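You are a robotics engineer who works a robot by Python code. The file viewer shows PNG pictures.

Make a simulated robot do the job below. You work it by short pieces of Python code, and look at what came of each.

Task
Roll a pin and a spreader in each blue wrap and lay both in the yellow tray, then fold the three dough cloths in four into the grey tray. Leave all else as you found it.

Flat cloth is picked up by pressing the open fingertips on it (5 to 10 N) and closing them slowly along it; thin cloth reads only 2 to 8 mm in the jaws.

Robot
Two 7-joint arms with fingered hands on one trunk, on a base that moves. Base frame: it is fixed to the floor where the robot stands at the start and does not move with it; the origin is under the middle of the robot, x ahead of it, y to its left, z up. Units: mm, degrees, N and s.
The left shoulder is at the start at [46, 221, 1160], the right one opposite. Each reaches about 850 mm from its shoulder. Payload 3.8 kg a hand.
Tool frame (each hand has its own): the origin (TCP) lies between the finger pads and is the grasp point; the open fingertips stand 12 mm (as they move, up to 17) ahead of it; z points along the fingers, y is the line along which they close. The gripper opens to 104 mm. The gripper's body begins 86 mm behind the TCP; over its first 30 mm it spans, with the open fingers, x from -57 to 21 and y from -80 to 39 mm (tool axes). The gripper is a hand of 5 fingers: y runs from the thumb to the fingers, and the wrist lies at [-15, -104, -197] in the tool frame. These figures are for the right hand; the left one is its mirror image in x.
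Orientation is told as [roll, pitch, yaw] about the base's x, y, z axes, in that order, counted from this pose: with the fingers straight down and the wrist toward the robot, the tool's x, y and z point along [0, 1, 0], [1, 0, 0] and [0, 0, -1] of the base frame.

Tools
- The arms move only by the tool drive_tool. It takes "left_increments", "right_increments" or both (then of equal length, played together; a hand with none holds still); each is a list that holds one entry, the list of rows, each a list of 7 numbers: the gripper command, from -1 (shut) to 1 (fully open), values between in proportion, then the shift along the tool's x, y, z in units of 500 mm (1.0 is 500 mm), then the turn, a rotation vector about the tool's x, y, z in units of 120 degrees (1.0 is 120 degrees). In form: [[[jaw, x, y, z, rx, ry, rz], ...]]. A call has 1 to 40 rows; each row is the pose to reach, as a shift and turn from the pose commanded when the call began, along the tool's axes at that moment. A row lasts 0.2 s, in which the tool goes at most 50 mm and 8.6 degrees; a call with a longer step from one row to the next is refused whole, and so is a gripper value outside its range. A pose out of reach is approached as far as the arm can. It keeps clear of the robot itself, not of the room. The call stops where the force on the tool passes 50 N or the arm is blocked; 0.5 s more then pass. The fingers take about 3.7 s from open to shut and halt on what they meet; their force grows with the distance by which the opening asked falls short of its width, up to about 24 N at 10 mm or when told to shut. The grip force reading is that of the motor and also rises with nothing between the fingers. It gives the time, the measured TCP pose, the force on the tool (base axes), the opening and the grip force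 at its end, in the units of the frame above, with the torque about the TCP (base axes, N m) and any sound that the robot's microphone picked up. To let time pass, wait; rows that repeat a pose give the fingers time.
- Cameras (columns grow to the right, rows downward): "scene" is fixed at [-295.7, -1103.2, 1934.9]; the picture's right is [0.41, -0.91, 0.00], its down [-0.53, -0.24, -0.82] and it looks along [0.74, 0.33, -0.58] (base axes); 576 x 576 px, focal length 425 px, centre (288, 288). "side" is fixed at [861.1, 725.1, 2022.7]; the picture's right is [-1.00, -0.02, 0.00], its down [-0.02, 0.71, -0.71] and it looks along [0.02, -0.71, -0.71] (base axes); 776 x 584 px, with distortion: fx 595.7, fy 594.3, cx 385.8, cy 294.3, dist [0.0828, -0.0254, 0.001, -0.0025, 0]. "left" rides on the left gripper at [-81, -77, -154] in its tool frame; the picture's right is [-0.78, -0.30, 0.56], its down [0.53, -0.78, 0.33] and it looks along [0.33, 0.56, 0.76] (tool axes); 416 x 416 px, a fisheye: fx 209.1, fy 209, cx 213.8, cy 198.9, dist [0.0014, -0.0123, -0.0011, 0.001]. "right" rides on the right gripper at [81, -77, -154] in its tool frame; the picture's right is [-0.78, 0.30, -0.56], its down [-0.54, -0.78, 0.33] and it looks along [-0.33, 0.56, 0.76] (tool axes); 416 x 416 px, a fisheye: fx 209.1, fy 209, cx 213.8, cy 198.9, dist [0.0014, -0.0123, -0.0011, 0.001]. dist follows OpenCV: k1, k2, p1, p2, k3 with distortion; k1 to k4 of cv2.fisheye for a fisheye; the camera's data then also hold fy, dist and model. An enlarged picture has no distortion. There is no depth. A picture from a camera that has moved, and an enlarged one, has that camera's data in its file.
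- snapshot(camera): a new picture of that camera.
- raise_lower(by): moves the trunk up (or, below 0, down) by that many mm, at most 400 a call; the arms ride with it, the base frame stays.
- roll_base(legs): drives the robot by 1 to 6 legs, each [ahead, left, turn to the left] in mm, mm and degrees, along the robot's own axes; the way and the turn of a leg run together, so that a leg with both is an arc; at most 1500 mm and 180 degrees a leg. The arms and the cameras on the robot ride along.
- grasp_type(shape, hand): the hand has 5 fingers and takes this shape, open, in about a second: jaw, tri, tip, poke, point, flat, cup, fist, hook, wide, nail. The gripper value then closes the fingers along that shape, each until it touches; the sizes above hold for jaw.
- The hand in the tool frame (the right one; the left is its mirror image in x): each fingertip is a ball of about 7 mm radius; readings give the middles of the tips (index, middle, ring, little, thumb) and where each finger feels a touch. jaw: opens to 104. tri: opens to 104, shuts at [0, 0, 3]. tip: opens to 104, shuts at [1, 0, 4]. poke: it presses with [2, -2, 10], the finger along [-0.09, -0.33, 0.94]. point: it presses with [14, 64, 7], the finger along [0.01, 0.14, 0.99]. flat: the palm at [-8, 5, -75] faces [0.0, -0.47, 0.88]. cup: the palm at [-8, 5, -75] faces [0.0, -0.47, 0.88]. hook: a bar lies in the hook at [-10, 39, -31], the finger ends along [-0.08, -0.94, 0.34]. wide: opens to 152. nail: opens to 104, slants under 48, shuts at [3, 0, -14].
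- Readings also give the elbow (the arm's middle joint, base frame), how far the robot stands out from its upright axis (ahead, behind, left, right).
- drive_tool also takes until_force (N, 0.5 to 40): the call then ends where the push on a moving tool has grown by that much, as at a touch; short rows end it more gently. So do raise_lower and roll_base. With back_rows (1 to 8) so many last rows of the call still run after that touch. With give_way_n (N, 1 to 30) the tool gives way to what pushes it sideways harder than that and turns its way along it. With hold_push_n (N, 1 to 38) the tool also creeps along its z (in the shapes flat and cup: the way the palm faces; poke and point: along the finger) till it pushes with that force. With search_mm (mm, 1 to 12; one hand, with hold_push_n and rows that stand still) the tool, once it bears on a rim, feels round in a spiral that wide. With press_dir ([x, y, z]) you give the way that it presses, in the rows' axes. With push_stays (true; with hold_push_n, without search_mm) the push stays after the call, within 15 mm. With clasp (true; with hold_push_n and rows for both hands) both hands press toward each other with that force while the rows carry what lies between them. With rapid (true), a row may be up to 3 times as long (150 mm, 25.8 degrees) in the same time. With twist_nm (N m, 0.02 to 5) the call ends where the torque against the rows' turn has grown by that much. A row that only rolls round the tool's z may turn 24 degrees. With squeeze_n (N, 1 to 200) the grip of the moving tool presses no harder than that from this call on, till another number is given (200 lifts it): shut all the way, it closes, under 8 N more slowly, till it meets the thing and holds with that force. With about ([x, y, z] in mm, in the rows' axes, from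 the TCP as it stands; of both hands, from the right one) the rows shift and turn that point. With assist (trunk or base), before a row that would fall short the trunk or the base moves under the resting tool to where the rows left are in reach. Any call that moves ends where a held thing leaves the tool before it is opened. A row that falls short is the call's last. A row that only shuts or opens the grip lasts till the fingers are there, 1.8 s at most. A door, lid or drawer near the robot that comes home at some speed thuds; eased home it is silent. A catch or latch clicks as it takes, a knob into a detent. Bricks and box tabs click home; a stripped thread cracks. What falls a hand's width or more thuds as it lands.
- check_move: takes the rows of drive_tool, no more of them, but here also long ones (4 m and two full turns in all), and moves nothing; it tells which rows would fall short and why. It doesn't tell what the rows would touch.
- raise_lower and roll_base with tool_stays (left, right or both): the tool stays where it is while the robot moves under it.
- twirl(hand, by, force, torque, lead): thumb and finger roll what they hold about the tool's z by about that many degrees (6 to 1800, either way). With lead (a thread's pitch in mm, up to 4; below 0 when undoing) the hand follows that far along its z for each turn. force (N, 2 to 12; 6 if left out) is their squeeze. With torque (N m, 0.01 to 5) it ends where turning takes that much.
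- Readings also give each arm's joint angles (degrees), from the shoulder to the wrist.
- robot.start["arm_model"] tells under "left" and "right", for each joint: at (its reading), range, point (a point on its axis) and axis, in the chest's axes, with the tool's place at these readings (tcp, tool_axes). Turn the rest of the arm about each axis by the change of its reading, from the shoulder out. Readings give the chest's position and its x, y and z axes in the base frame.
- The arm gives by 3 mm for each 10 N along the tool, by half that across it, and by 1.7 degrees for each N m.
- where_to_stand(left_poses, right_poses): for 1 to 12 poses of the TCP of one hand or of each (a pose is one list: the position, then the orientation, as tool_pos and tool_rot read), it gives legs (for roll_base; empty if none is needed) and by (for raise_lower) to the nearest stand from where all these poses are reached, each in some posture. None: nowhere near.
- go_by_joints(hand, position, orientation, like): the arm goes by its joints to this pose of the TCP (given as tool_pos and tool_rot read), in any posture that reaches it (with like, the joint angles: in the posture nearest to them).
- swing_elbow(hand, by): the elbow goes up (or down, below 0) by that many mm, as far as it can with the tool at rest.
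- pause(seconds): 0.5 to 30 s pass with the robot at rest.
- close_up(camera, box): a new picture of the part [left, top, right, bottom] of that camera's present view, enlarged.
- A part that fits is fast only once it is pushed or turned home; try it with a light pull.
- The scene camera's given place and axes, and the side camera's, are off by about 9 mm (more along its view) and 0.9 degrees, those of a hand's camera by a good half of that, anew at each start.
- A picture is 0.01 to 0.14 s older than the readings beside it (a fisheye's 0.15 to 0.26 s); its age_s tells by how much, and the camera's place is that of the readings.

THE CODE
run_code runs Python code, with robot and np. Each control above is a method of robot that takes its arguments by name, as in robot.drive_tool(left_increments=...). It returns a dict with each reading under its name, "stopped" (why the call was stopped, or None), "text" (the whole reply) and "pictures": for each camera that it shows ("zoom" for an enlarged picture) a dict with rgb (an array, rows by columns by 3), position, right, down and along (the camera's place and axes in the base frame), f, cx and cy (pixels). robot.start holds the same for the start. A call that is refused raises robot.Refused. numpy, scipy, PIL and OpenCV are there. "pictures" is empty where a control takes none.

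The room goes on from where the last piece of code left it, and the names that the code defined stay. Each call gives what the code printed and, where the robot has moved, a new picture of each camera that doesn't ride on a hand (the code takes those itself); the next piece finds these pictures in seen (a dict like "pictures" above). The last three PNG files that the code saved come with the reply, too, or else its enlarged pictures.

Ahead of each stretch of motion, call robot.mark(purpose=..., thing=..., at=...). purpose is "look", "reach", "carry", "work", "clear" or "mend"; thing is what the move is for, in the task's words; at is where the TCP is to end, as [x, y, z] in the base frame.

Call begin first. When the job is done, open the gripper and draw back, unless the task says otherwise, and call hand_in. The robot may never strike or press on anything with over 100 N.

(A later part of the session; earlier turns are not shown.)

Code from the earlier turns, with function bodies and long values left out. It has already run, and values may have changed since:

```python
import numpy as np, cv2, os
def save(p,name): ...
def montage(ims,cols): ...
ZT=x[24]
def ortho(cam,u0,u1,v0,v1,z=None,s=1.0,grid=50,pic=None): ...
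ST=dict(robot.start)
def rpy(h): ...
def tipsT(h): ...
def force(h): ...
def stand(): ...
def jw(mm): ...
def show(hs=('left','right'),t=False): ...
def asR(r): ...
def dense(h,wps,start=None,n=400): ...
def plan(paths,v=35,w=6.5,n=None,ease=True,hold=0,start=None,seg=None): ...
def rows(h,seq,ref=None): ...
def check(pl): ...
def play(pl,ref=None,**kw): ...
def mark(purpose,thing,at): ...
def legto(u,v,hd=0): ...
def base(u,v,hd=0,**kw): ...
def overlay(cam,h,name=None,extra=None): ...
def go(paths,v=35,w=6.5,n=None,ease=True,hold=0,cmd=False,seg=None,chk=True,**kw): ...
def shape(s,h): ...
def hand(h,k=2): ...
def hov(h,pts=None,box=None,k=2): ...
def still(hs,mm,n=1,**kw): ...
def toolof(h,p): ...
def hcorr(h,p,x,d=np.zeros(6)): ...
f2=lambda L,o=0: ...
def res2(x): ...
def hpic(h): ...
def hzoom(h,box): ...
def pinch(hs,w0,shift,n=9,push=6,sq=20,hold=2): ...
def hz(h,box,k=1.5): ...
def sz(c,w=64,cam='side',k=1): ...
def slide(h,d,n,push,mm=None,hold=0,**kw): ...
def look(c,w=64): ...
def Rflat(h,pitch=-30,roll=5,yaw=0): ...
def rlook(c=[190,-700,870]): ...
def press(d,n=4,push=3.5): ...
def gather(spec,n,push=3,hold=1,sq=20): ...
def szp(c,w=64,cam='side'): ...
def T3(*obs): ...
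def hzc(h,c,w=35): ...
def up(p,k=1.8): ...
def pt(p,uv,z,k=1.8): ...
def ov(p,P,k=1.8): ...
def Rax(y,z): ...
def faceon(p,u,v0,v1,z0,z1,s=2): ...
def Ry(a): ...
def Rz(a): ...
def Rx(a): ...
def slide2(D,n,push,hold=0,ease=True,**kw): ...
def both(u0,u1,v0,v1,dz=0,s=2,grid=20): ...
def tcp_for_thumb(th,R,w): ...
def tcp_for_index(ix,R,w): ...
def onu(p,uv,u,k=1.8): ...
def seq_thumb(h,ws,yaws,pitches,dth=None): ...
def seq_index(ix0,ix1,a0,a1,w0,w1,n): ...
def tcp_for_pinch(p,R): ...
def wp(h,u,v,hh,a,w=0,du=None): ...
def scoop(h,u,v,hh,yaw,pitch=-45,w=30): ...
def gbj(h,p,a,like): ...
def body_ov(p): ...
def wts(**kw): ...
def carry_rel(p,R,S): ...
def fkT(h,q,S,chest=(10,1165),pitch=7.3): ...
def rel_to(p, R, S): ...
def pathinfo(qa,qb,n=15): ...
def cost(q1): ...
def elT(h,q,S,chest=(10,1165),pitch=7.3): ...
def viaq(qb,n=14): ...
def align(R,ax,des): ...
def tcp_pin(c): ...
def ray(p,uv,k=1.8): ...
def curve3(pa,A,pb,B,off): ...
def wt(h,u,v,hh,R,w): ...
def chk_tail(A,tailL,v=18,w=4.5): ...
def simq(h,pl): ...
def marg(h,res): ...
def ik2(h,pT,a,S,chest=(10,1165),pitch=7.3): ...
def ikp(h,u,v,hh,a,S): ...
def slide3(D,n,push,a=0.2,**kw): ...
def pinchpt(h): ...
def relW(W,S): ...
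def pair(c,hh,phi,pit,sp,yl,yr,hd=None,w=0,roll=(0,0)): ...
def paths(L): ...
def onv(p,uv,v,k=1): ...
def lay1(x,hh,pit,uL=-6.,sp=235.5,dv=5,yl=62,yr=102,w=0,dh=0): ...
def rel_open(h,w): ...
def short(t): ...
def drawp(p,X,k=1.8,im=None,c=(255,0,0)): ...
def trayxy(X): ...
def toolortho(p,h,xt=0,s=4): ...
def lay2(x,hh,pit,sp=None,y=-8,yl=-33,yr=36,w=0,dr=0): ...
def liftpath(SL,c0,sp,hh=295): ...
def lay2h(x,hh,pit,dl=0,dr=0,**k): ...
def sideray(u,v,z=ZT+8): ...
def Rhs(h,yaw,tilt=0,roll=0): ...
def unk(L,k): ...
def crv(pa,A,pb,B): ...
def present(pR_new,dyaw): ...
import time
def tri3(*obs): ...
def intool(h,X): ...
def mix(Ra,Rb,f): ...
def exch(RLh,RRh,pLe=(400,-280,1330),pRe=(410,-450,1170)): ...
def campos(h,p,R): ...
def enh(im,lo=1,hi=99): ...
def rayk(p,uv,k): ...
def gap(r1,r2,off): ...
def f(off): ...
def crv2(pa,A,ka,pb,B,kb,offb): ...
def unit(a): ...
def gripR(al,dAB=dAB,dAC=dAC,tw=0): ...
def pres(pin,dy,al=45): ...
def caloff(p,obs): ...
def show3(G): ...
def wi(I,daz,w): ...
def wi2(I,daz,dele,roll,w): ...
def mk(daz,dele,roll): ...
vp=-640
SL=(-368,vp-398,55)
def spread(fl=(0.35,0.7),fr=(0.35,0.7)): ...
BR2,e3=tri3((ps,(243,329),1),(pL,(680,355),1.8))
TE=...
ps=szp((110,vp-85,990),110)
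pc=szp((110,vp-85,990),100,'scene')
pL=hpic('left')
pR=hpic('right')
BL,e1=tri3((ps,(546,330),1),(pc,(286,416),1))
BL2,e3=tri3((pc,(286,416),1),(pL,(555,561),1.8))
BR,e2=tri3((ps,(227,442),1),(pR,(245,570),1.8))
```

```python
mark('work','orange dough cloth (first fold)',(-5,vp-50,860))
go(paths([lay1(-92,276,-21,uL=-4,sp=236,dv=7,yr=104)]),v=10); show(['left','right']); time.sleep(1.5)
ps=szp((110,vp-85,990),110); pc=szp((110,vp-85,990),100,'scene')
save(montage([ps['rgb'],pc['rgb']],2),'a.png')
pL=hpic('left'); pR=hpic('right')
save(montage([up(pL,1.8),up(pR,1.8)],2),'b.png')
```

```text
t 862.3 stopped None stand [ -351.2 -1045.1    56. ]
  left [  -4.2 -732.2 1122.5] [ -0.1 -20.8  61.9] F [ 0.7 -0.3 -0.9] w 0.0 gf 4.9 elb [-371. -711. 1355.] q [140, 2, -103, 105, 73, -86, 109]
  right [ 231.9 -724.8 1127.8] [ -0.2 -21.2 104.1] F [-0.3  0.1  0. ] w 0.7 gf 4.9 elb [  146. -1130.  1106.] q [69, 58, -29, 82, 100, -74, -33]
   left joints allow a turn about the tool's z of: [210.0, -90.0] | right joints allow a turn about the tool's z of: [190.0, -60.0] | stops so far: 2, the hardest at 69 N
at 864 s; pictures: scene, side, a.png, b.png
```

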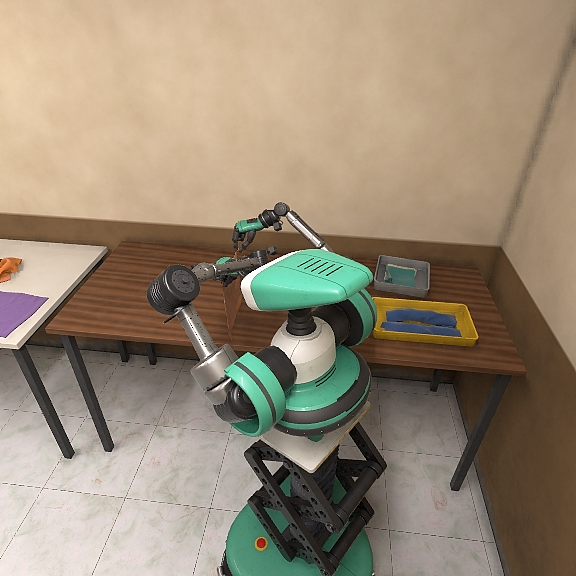

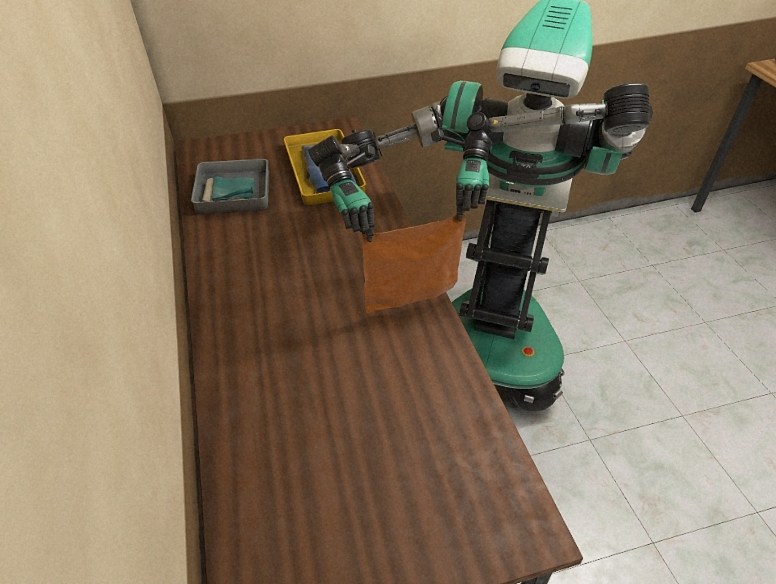

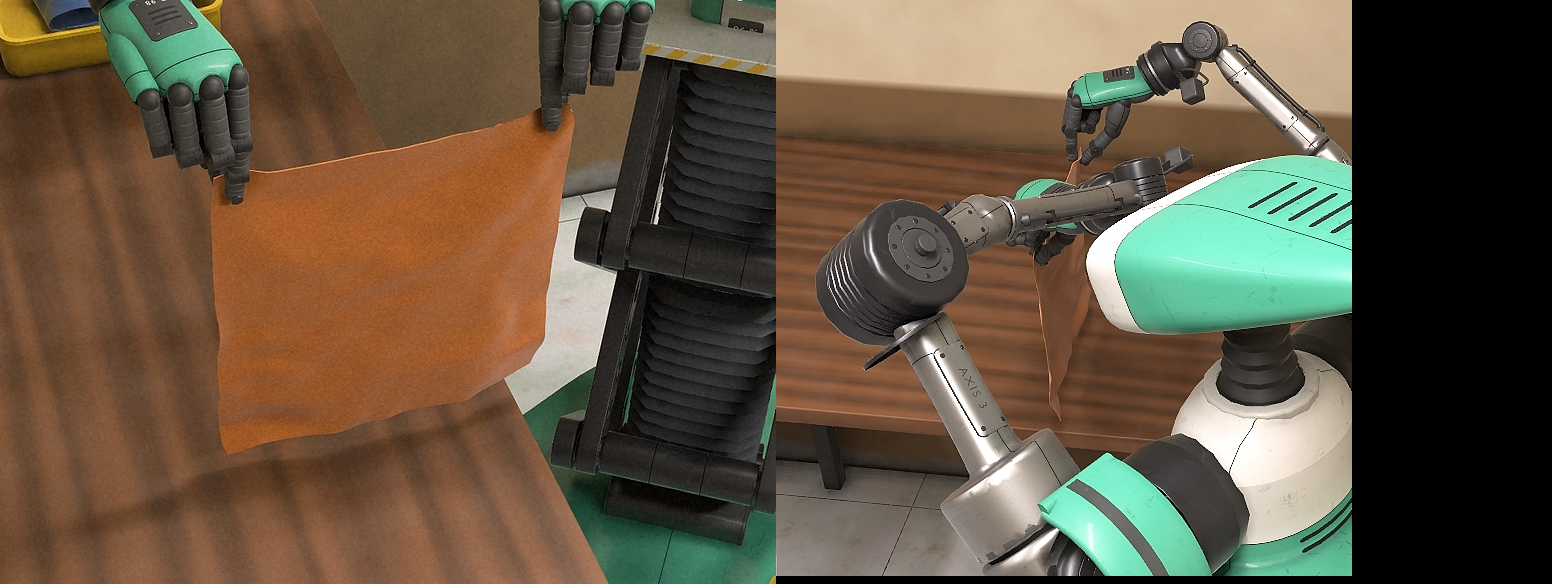

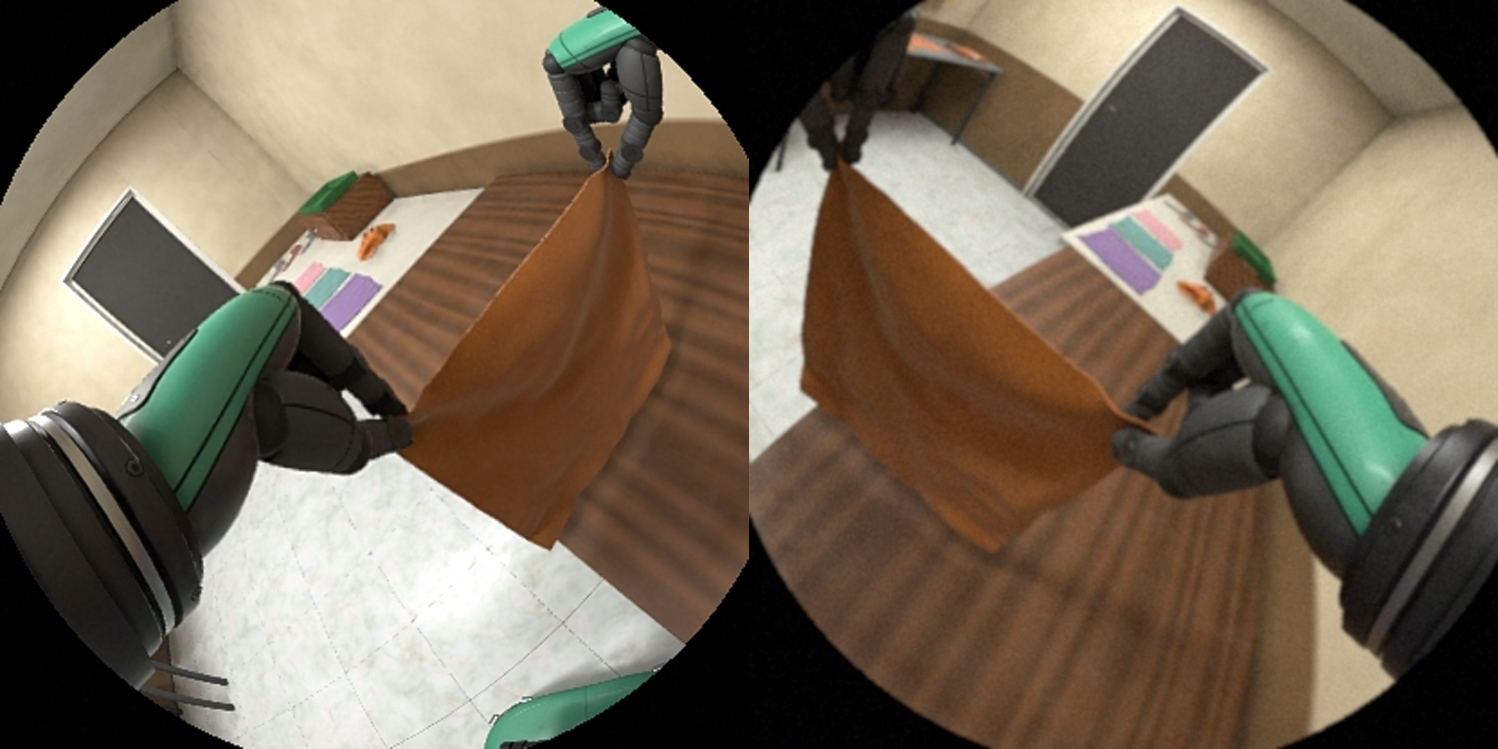

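```python
import inspect
print(vp, stand())
show()
```

```text
-640 [ -351.2  -1045.09    56.04]
t 862.3 stopped None stand [ -351.2 -1045.1    56. ]
  left [  -4.2 -732.2 1122.5] [ -0.1 -20.8  61.9] F [ 0.7 -0.3 -0.9] w 0.0 gf 4.9 elb [-371. -711. 1355.] q [140, 2, -103, 105, 73, -86, 109]
  right [ 231.9 -724.8 1127.8] [ -0.2 -21.2 104.1] F [-0.3  0.1  0. ] w 0.7 gf 4.9 elb [  146. -1130.  1106.] q [69, 58, -29, 82, 100, -74, -33]
   left joints allow a turn about the tool's z of: [210.0, -90.0] | right joints allow a turn about the tool's z of: [190.0, -60.0] | stops so far: 2, the hardest at 69 N
at 864 s; pictures: none, as the robot has not moved
```

```python
a=sz((115,-730,980),90,'scene'); b=sz((115,-700,950),130,'side')
save(montage([a,b],2),'a.png')
print(pinchpt('left'),pinchpt('right'))
```

```text
[  -4.1  -731.96 1118.87] [ 231.8  -724.43 1124.18]
at 864 s; pictures: a.png
```

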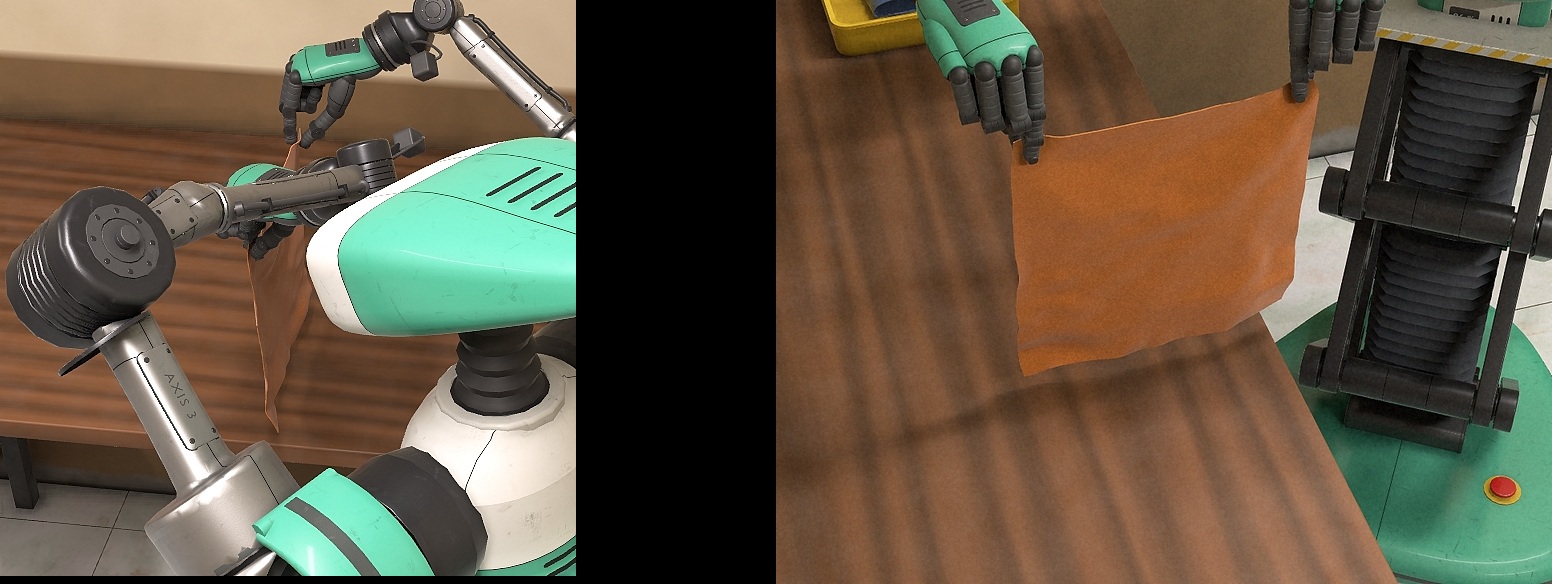

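```python
kw=dict(uL=-4,sp=236,dv=6,dh=1)
L=[lay1(-62,254,-18,yr=103,**kw),lay1(-15,226,-15,**kw),lay1(40,180,-15,**kw),lay1(75,140,-16,**kw)]
A=paths(L); print(short(check(plan(A))))
mark('work','orange dough cloth: first fold',L[-1]['left'][0])
go(A,v=18); show()
time.sleep(1.0)
a=sz((115,-640,880),80,'scene'); b=sz((115,-640,900),110,'side')
o=both(-50,290,-790,-520,s=2,grid=20)
save(montage([a,b,o[0],o[1]],2),'a.png')
```

```text
['ok']
t 867.1 stopped None stand [ -351.2 -1045.1    56. ]
  left [  -4.1 -564.1  987.1] [  0.2 -15.9  61.7] F [ 1.2 -0.2 -0.5] w 0.0 gf 4.9 elb [-393. -634. 1264.] q [120, 14, -118, 96, 54, -68, 102]
  right [ 231.1 -559.5  991.4] [  0.5 -15.7 101.6] F [-0.8  0.2 -0.1] w 0.7 gf 5.3 elb [ 100. -978. 1097.] q [78, 27, -41, 44, 84, -64, -46]
   left joints allow a turn about the tool's z of: [50.0, -100.0] | right joints allow a turn about the tool's z of: [120.0, -10.0] | stops so far: 2, the hardest at 69 N
at 868 s; pictures: scene, side, a.png
```

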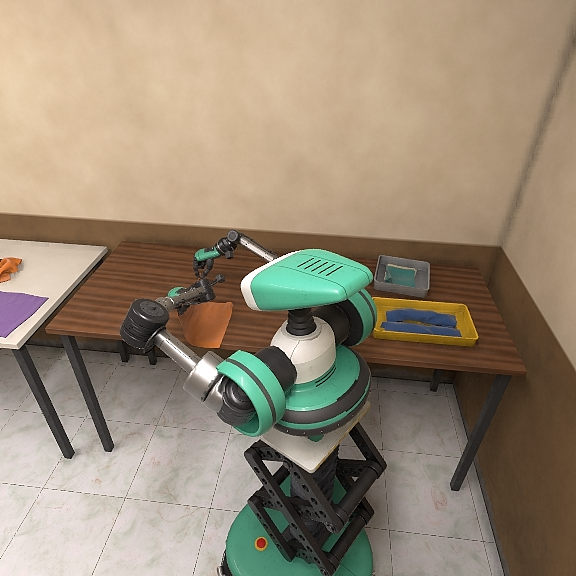

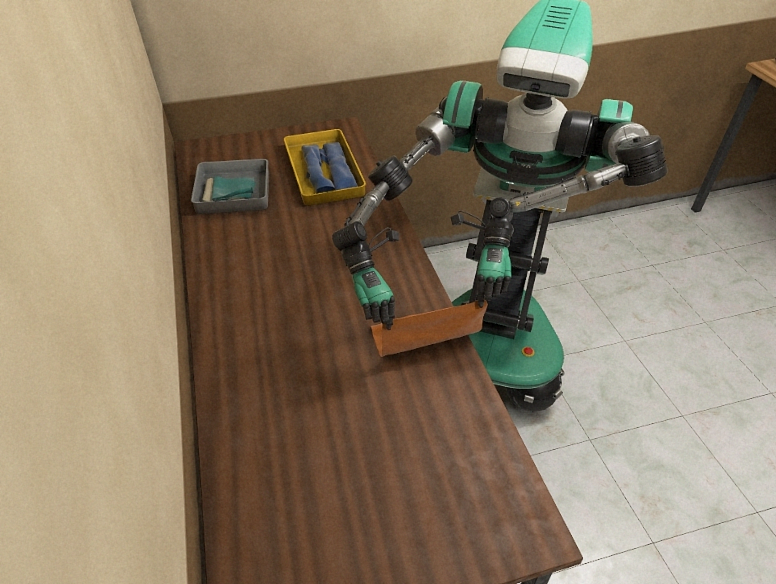

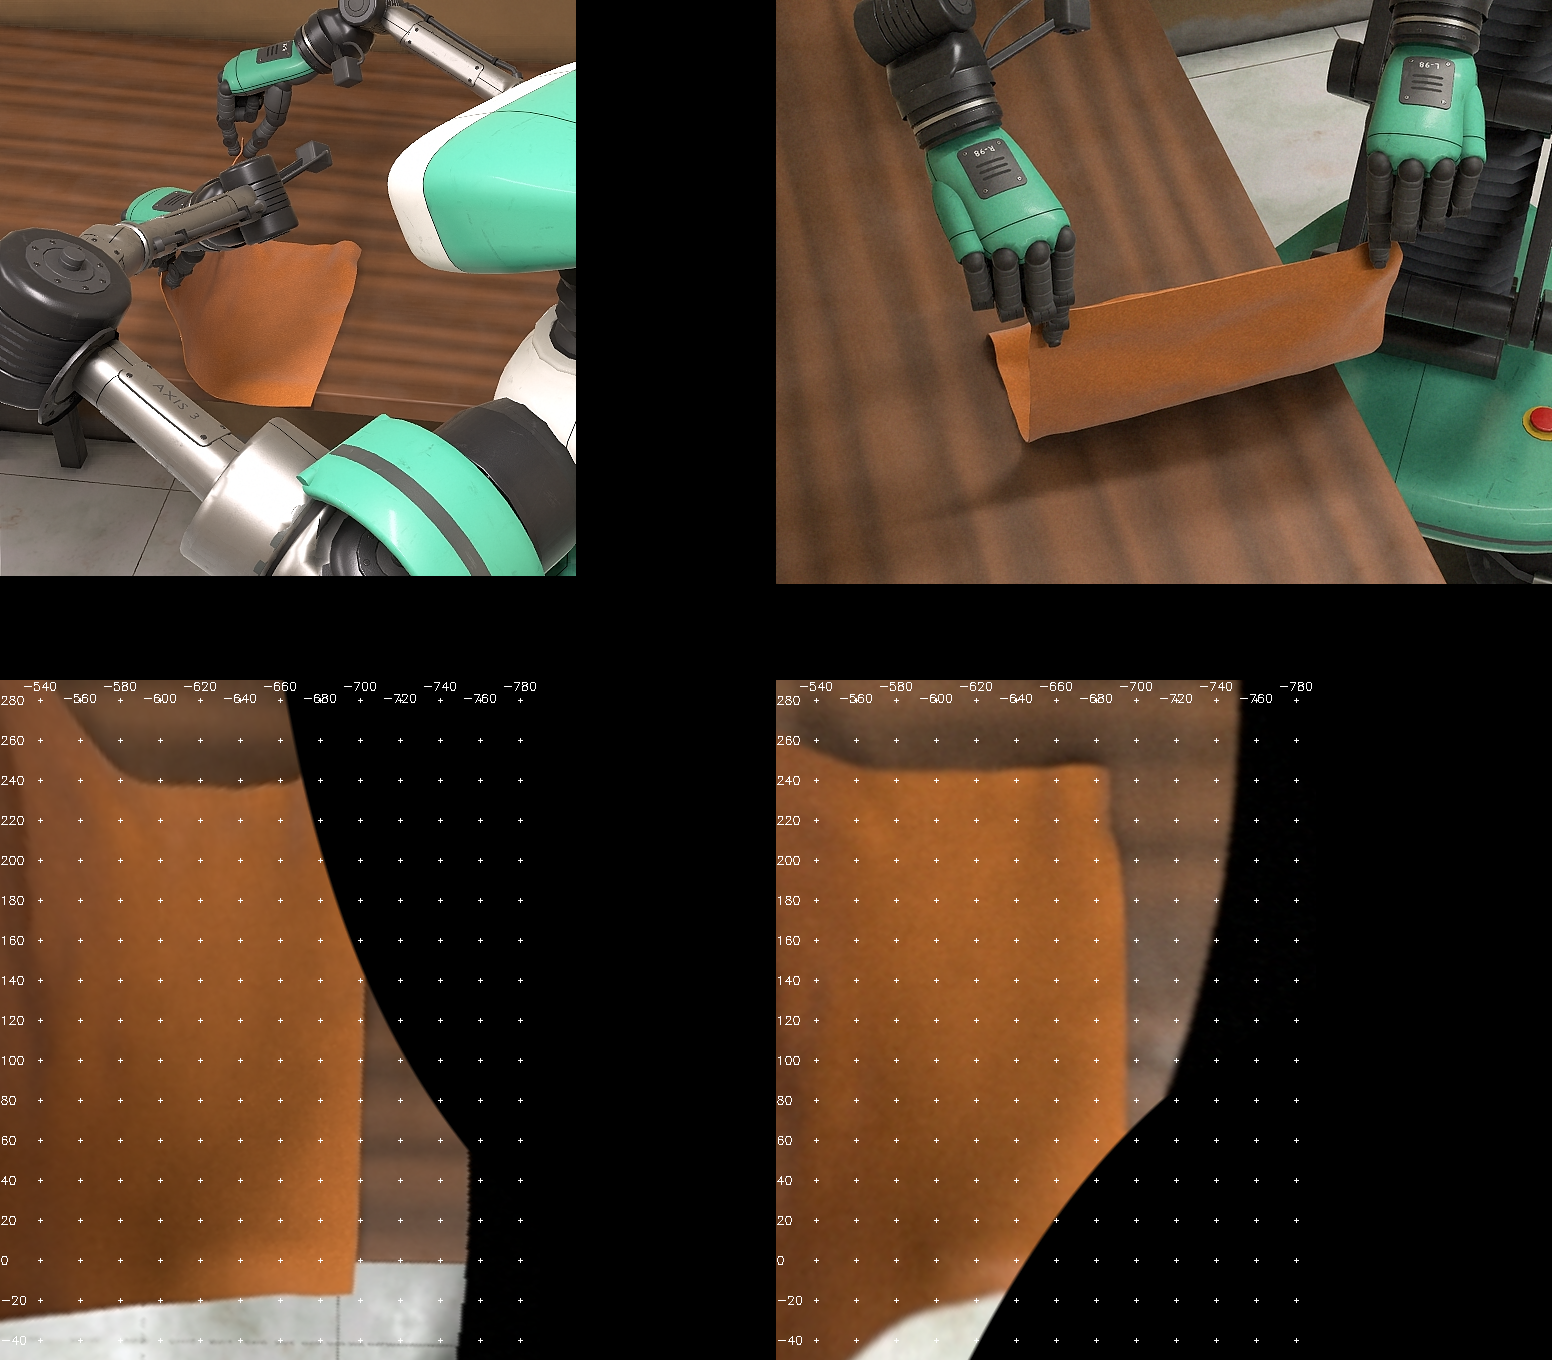

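```python
kw=dict(uL=-12,sp=236,dv=6,dh=1)
L=[lay1(94,116,-17,**kw)]
A=paths(L); print(short(check(plan(A))))
mark('work','orange dough cloth: first fold',L[-1]['left'][0])
go(A,v=12); show()
time.sleep(1.0)
a=sz((115,-640,880),80,'scene'); b=sz((115,-640,900),110,'side')
o=both(-50,290,-790,-520,s=2,grid=20)
save(montage([a,b,o[0],o[1]],2),'a.png')
```

```text
['ok']
t 869.6 stopped None stand [ -351.2 -1045.1    56. ]
  left [ -11.2 -545.7  963.4] [ -0.2 -17.3  62.3] F [ 1.9 -0.4 -0.5] w 0.0 gf 4.9 elb [-396. -628. 1253.] q [119, 15, -121, 96, 50, -66, 105]
  right [ 225.1 -540.2  968.5] [ -0.5 -17.1 102.4] F [-1.   0.4 -0.1] w 0.7 gf 4.7 elb [  90. -963. 1091.] q [78, 24, -40, 40, 85, -60, -50]
   left joints allow a turn about the tool's z of: [50.0, -100.0] | right joints allow a turn about the tool's z of: [120.0, -10.0] | stops so far: 2, the hardest at 69 N
at 871 s; pictures: scene, side, a.png
```

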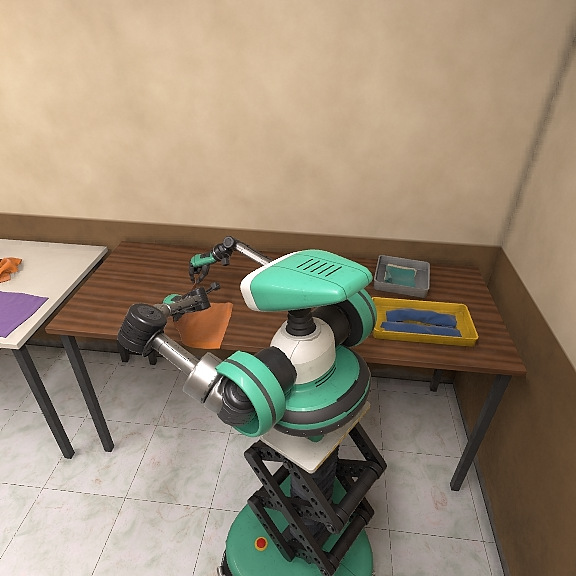

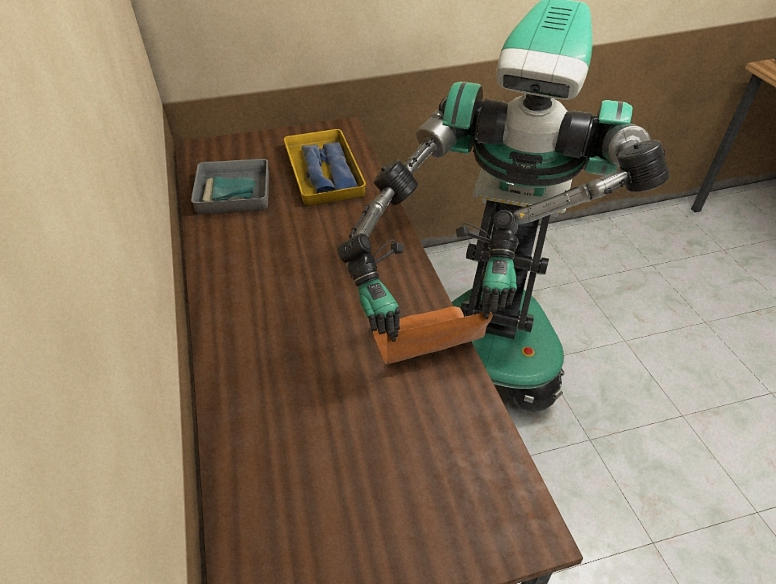

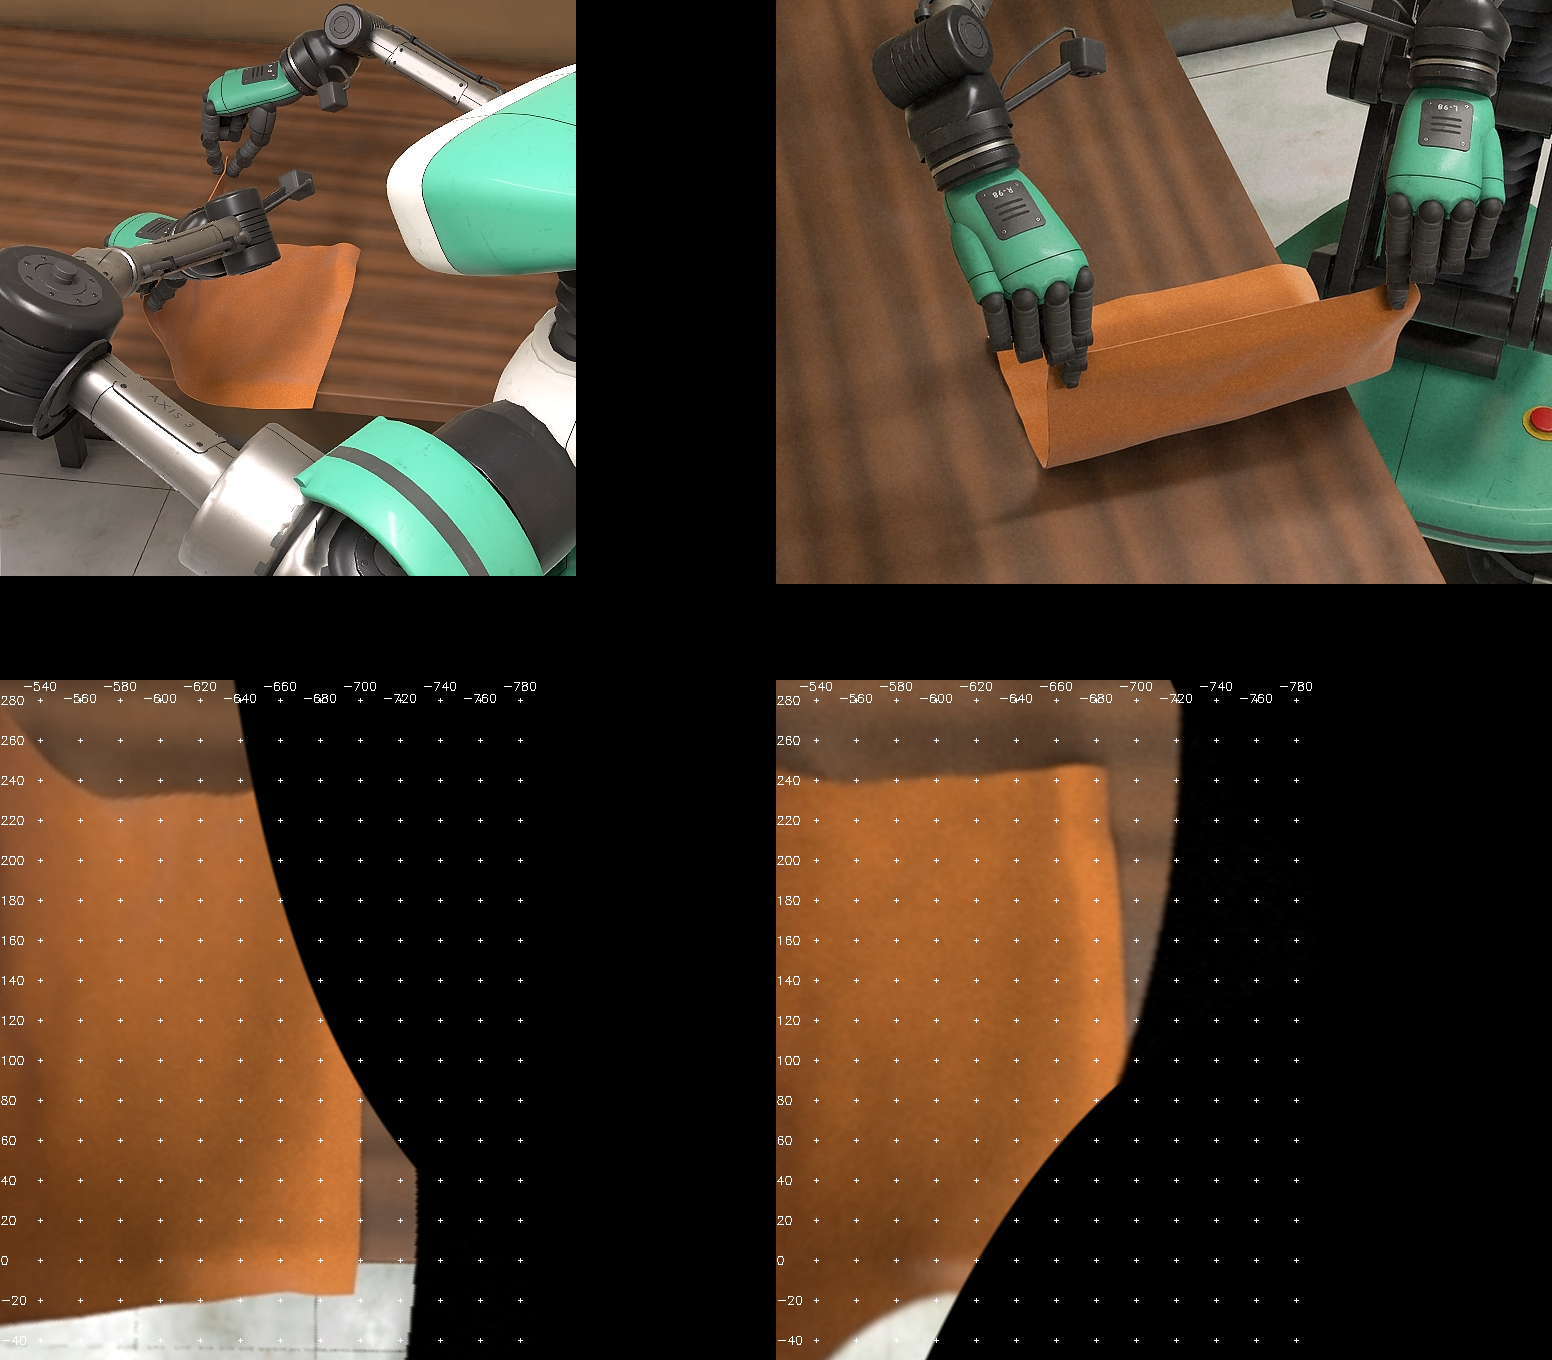

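```python
k2=dict(sp=236,dv=6,dh=1)
L=[lay1(58,114,-19,uL=-10,**k2),lay1(23,100,-24,uL=-8,**k2),lay1(-8,75,-30,uL=-7,**k2),lay1(-28,46,-36,uL=-6,**k2),lay1(-37,27,-40,uL=-6,**k2)]
A=paths(L); print(short(check(plan(A))))
mark('work','orange dough cloth: first fold',L[-1]['left'][0])
go(A,v=16); show()
time.sleep(1.0)
a=sz((115,-640,860),60,'scene'); b=sz((115,-640,860),80,'side')
o=both(-50,290,-790,-520,dz=3,s=2,grid=20)
save(montage([a,b,o[0],o[1]],2),'a.png')
save(montage([up(hpic('left')),up(hpic('right'))],2),'b.png')
```

```text
['ok']
t 874.9 stopped None stand [ -351.2 -1045.1    56. ]
  left [  -8.  -678.5  872.7] [  0.4 -39.9  61.9] F [ 0.1 -0.9 -0.9] w 0.0 gf 5.5 elb [-327. -657. 1118.] q [92, 0, -120, 101, 10, -102, 123]
  right [ 229.2 -672.8  879.5] [  0.2 -40.1 101.5] F [-0.2  0.4  0. ] w 0.7 gf 5.2 elb [   82. -1131.   973.] q [34, 41, -16, 72, 114, -48, -75]
   left joints allow a turn about the tool's z of: [110.0, -60.0] | right joints allow a turn about the tool's z of: [30.0, -70.0] | stops so far: 2, the hardest at 69 N
at 875 s; pictures: scene, side, a.png, b.png
```

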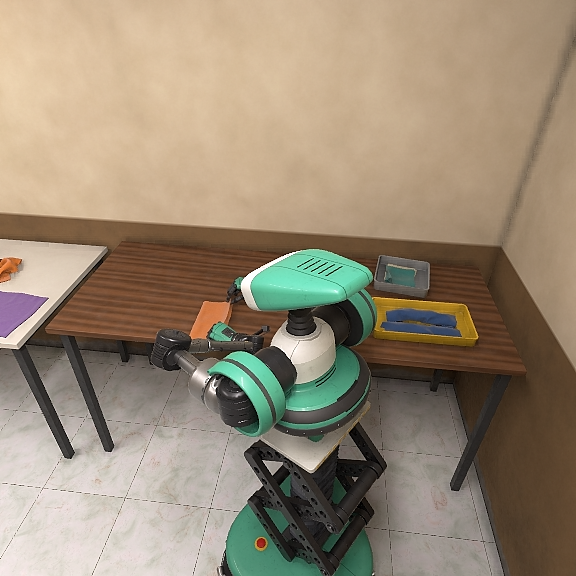

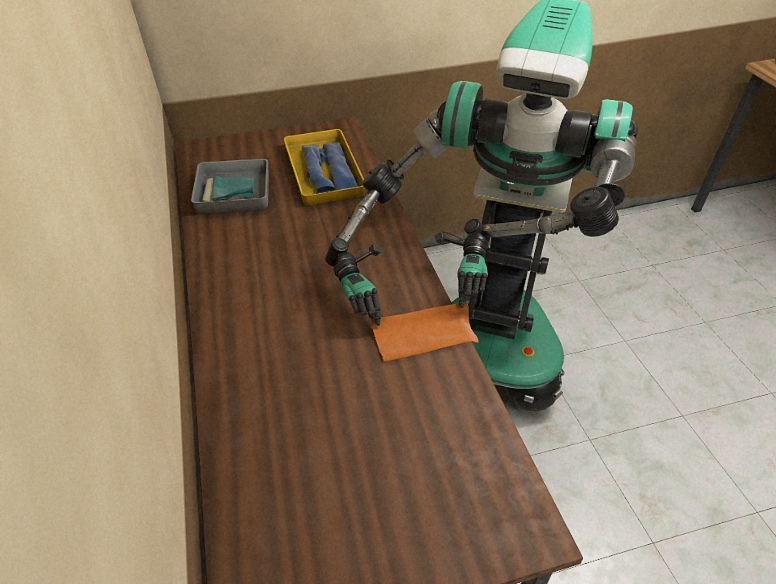

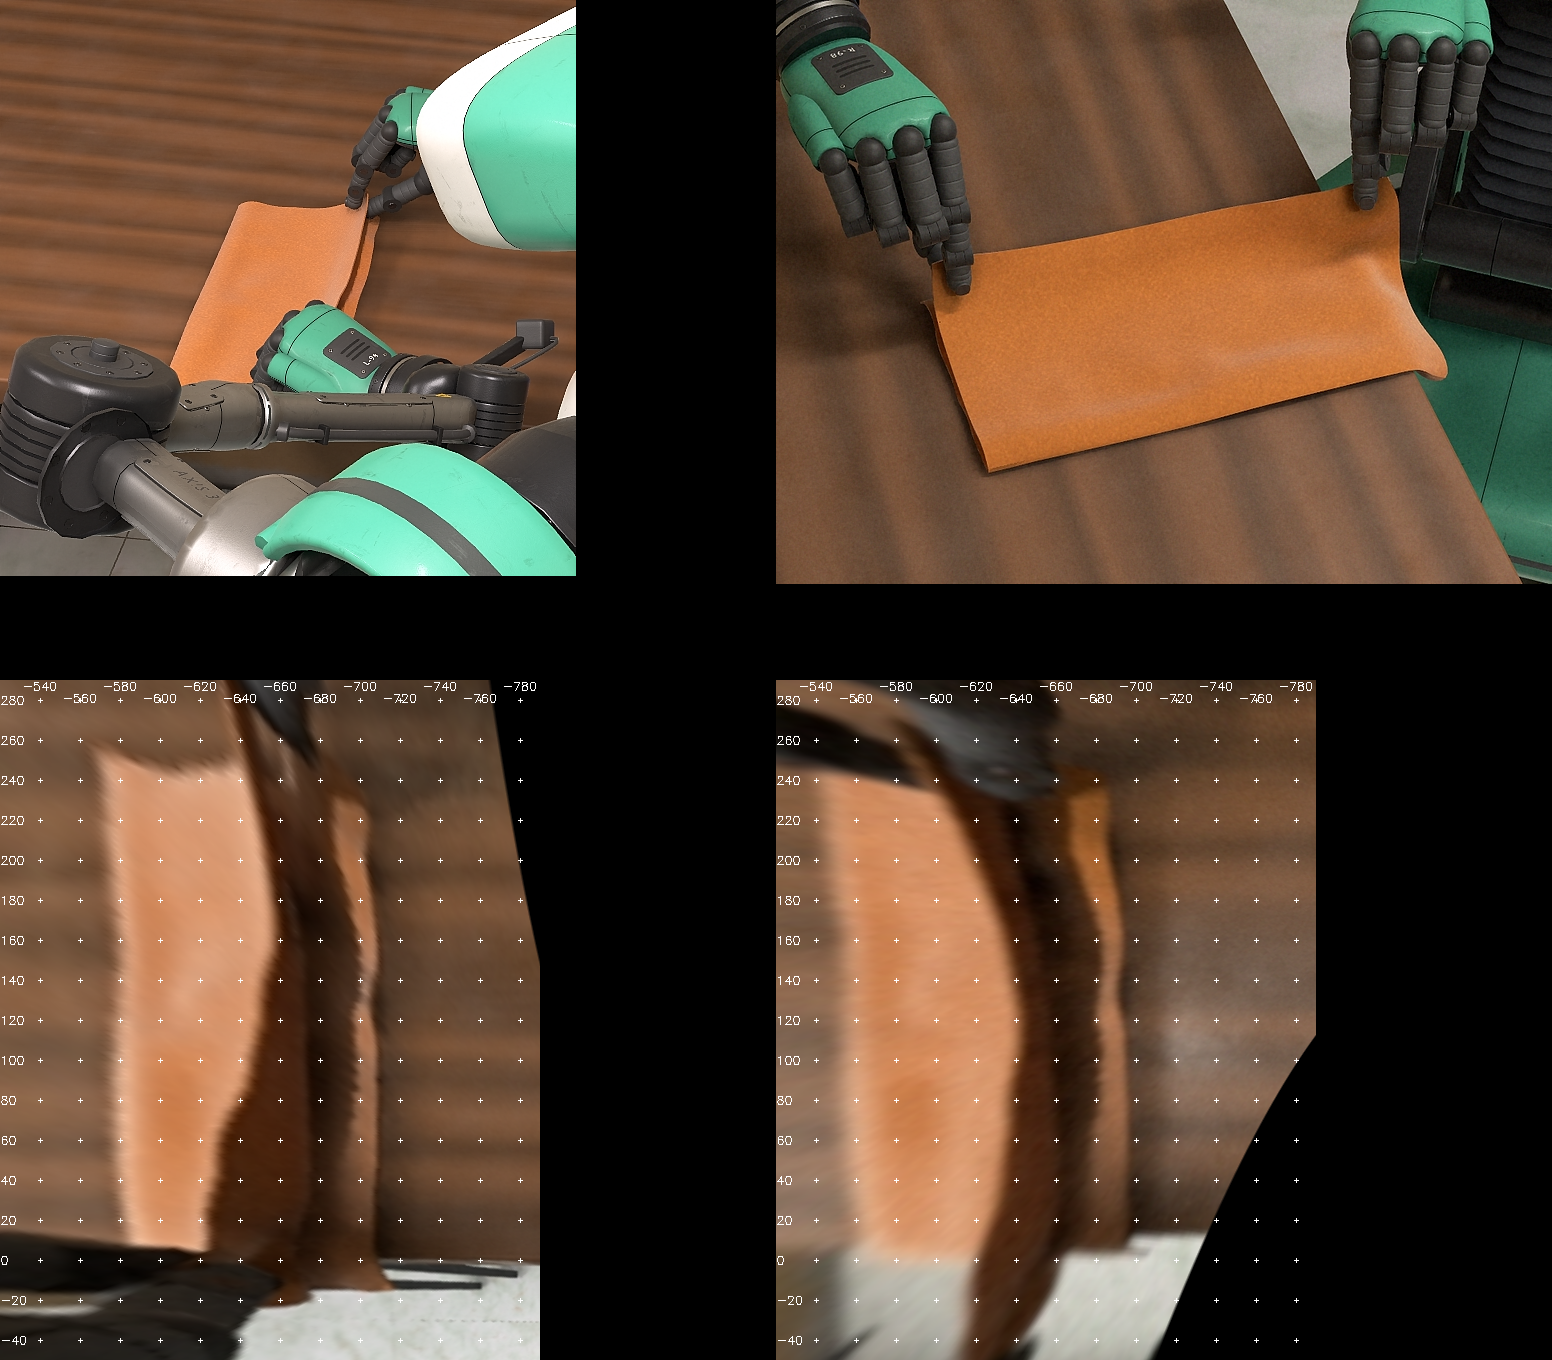

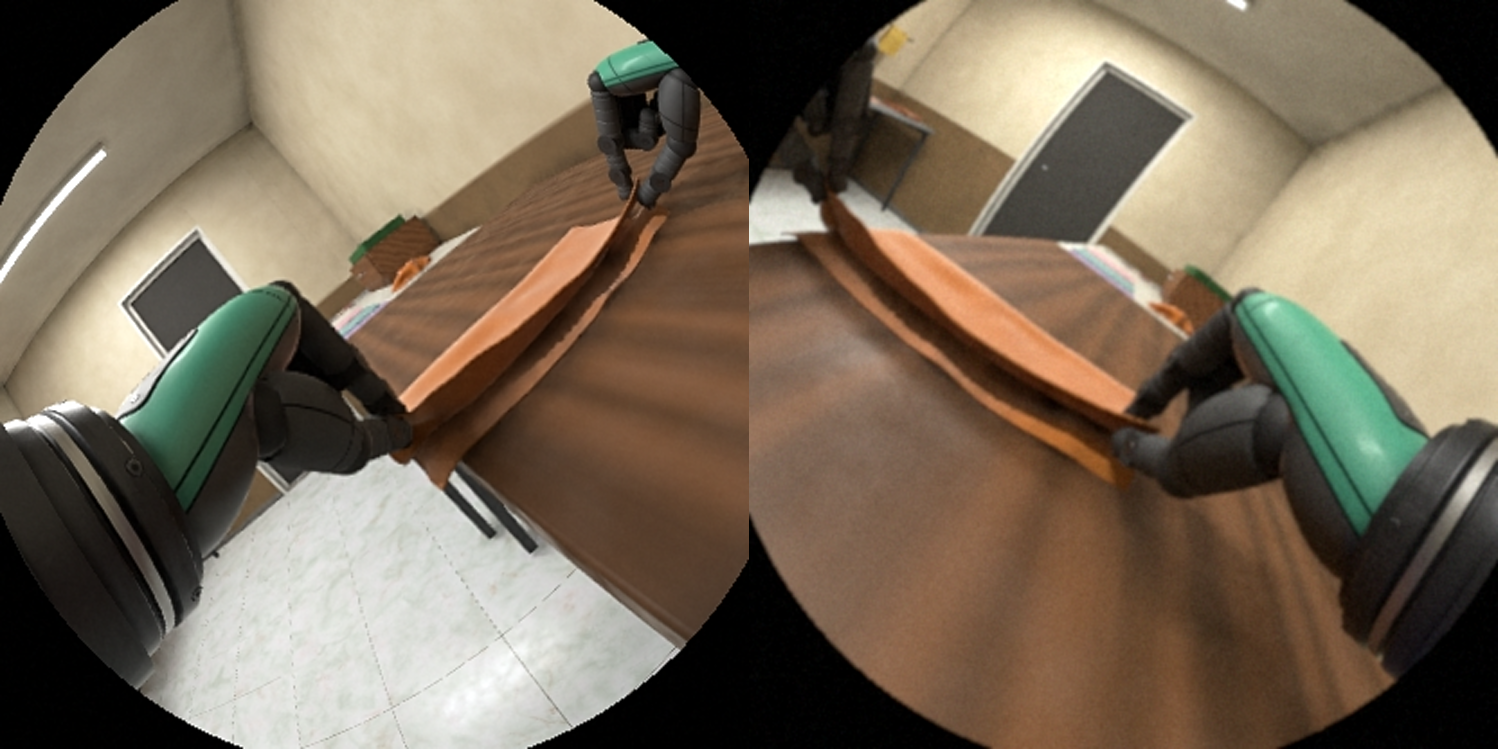

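```python
a=ortho('side',-60,280,-740,-520,z=ZT+8,s=3,grid=20)
b=ortho('scene',-60,280,-740,-520,z=ZT+8,s=3,grid=20)
save(montage([a,b],2),'a.png')
pl=hzc('left',(100,-660,850),75); pr=hzc('right',(100,-660,850),85)
pl2=hzc('left',(-10,-690,855),30); pr2=hzc('right',(235,-680,858),30)
save(montage([up(pl),up(pr),up(pl2),up(pr2)],2),'b.png')
```

```text
at 875 s; pictures: a.png, b.png
```

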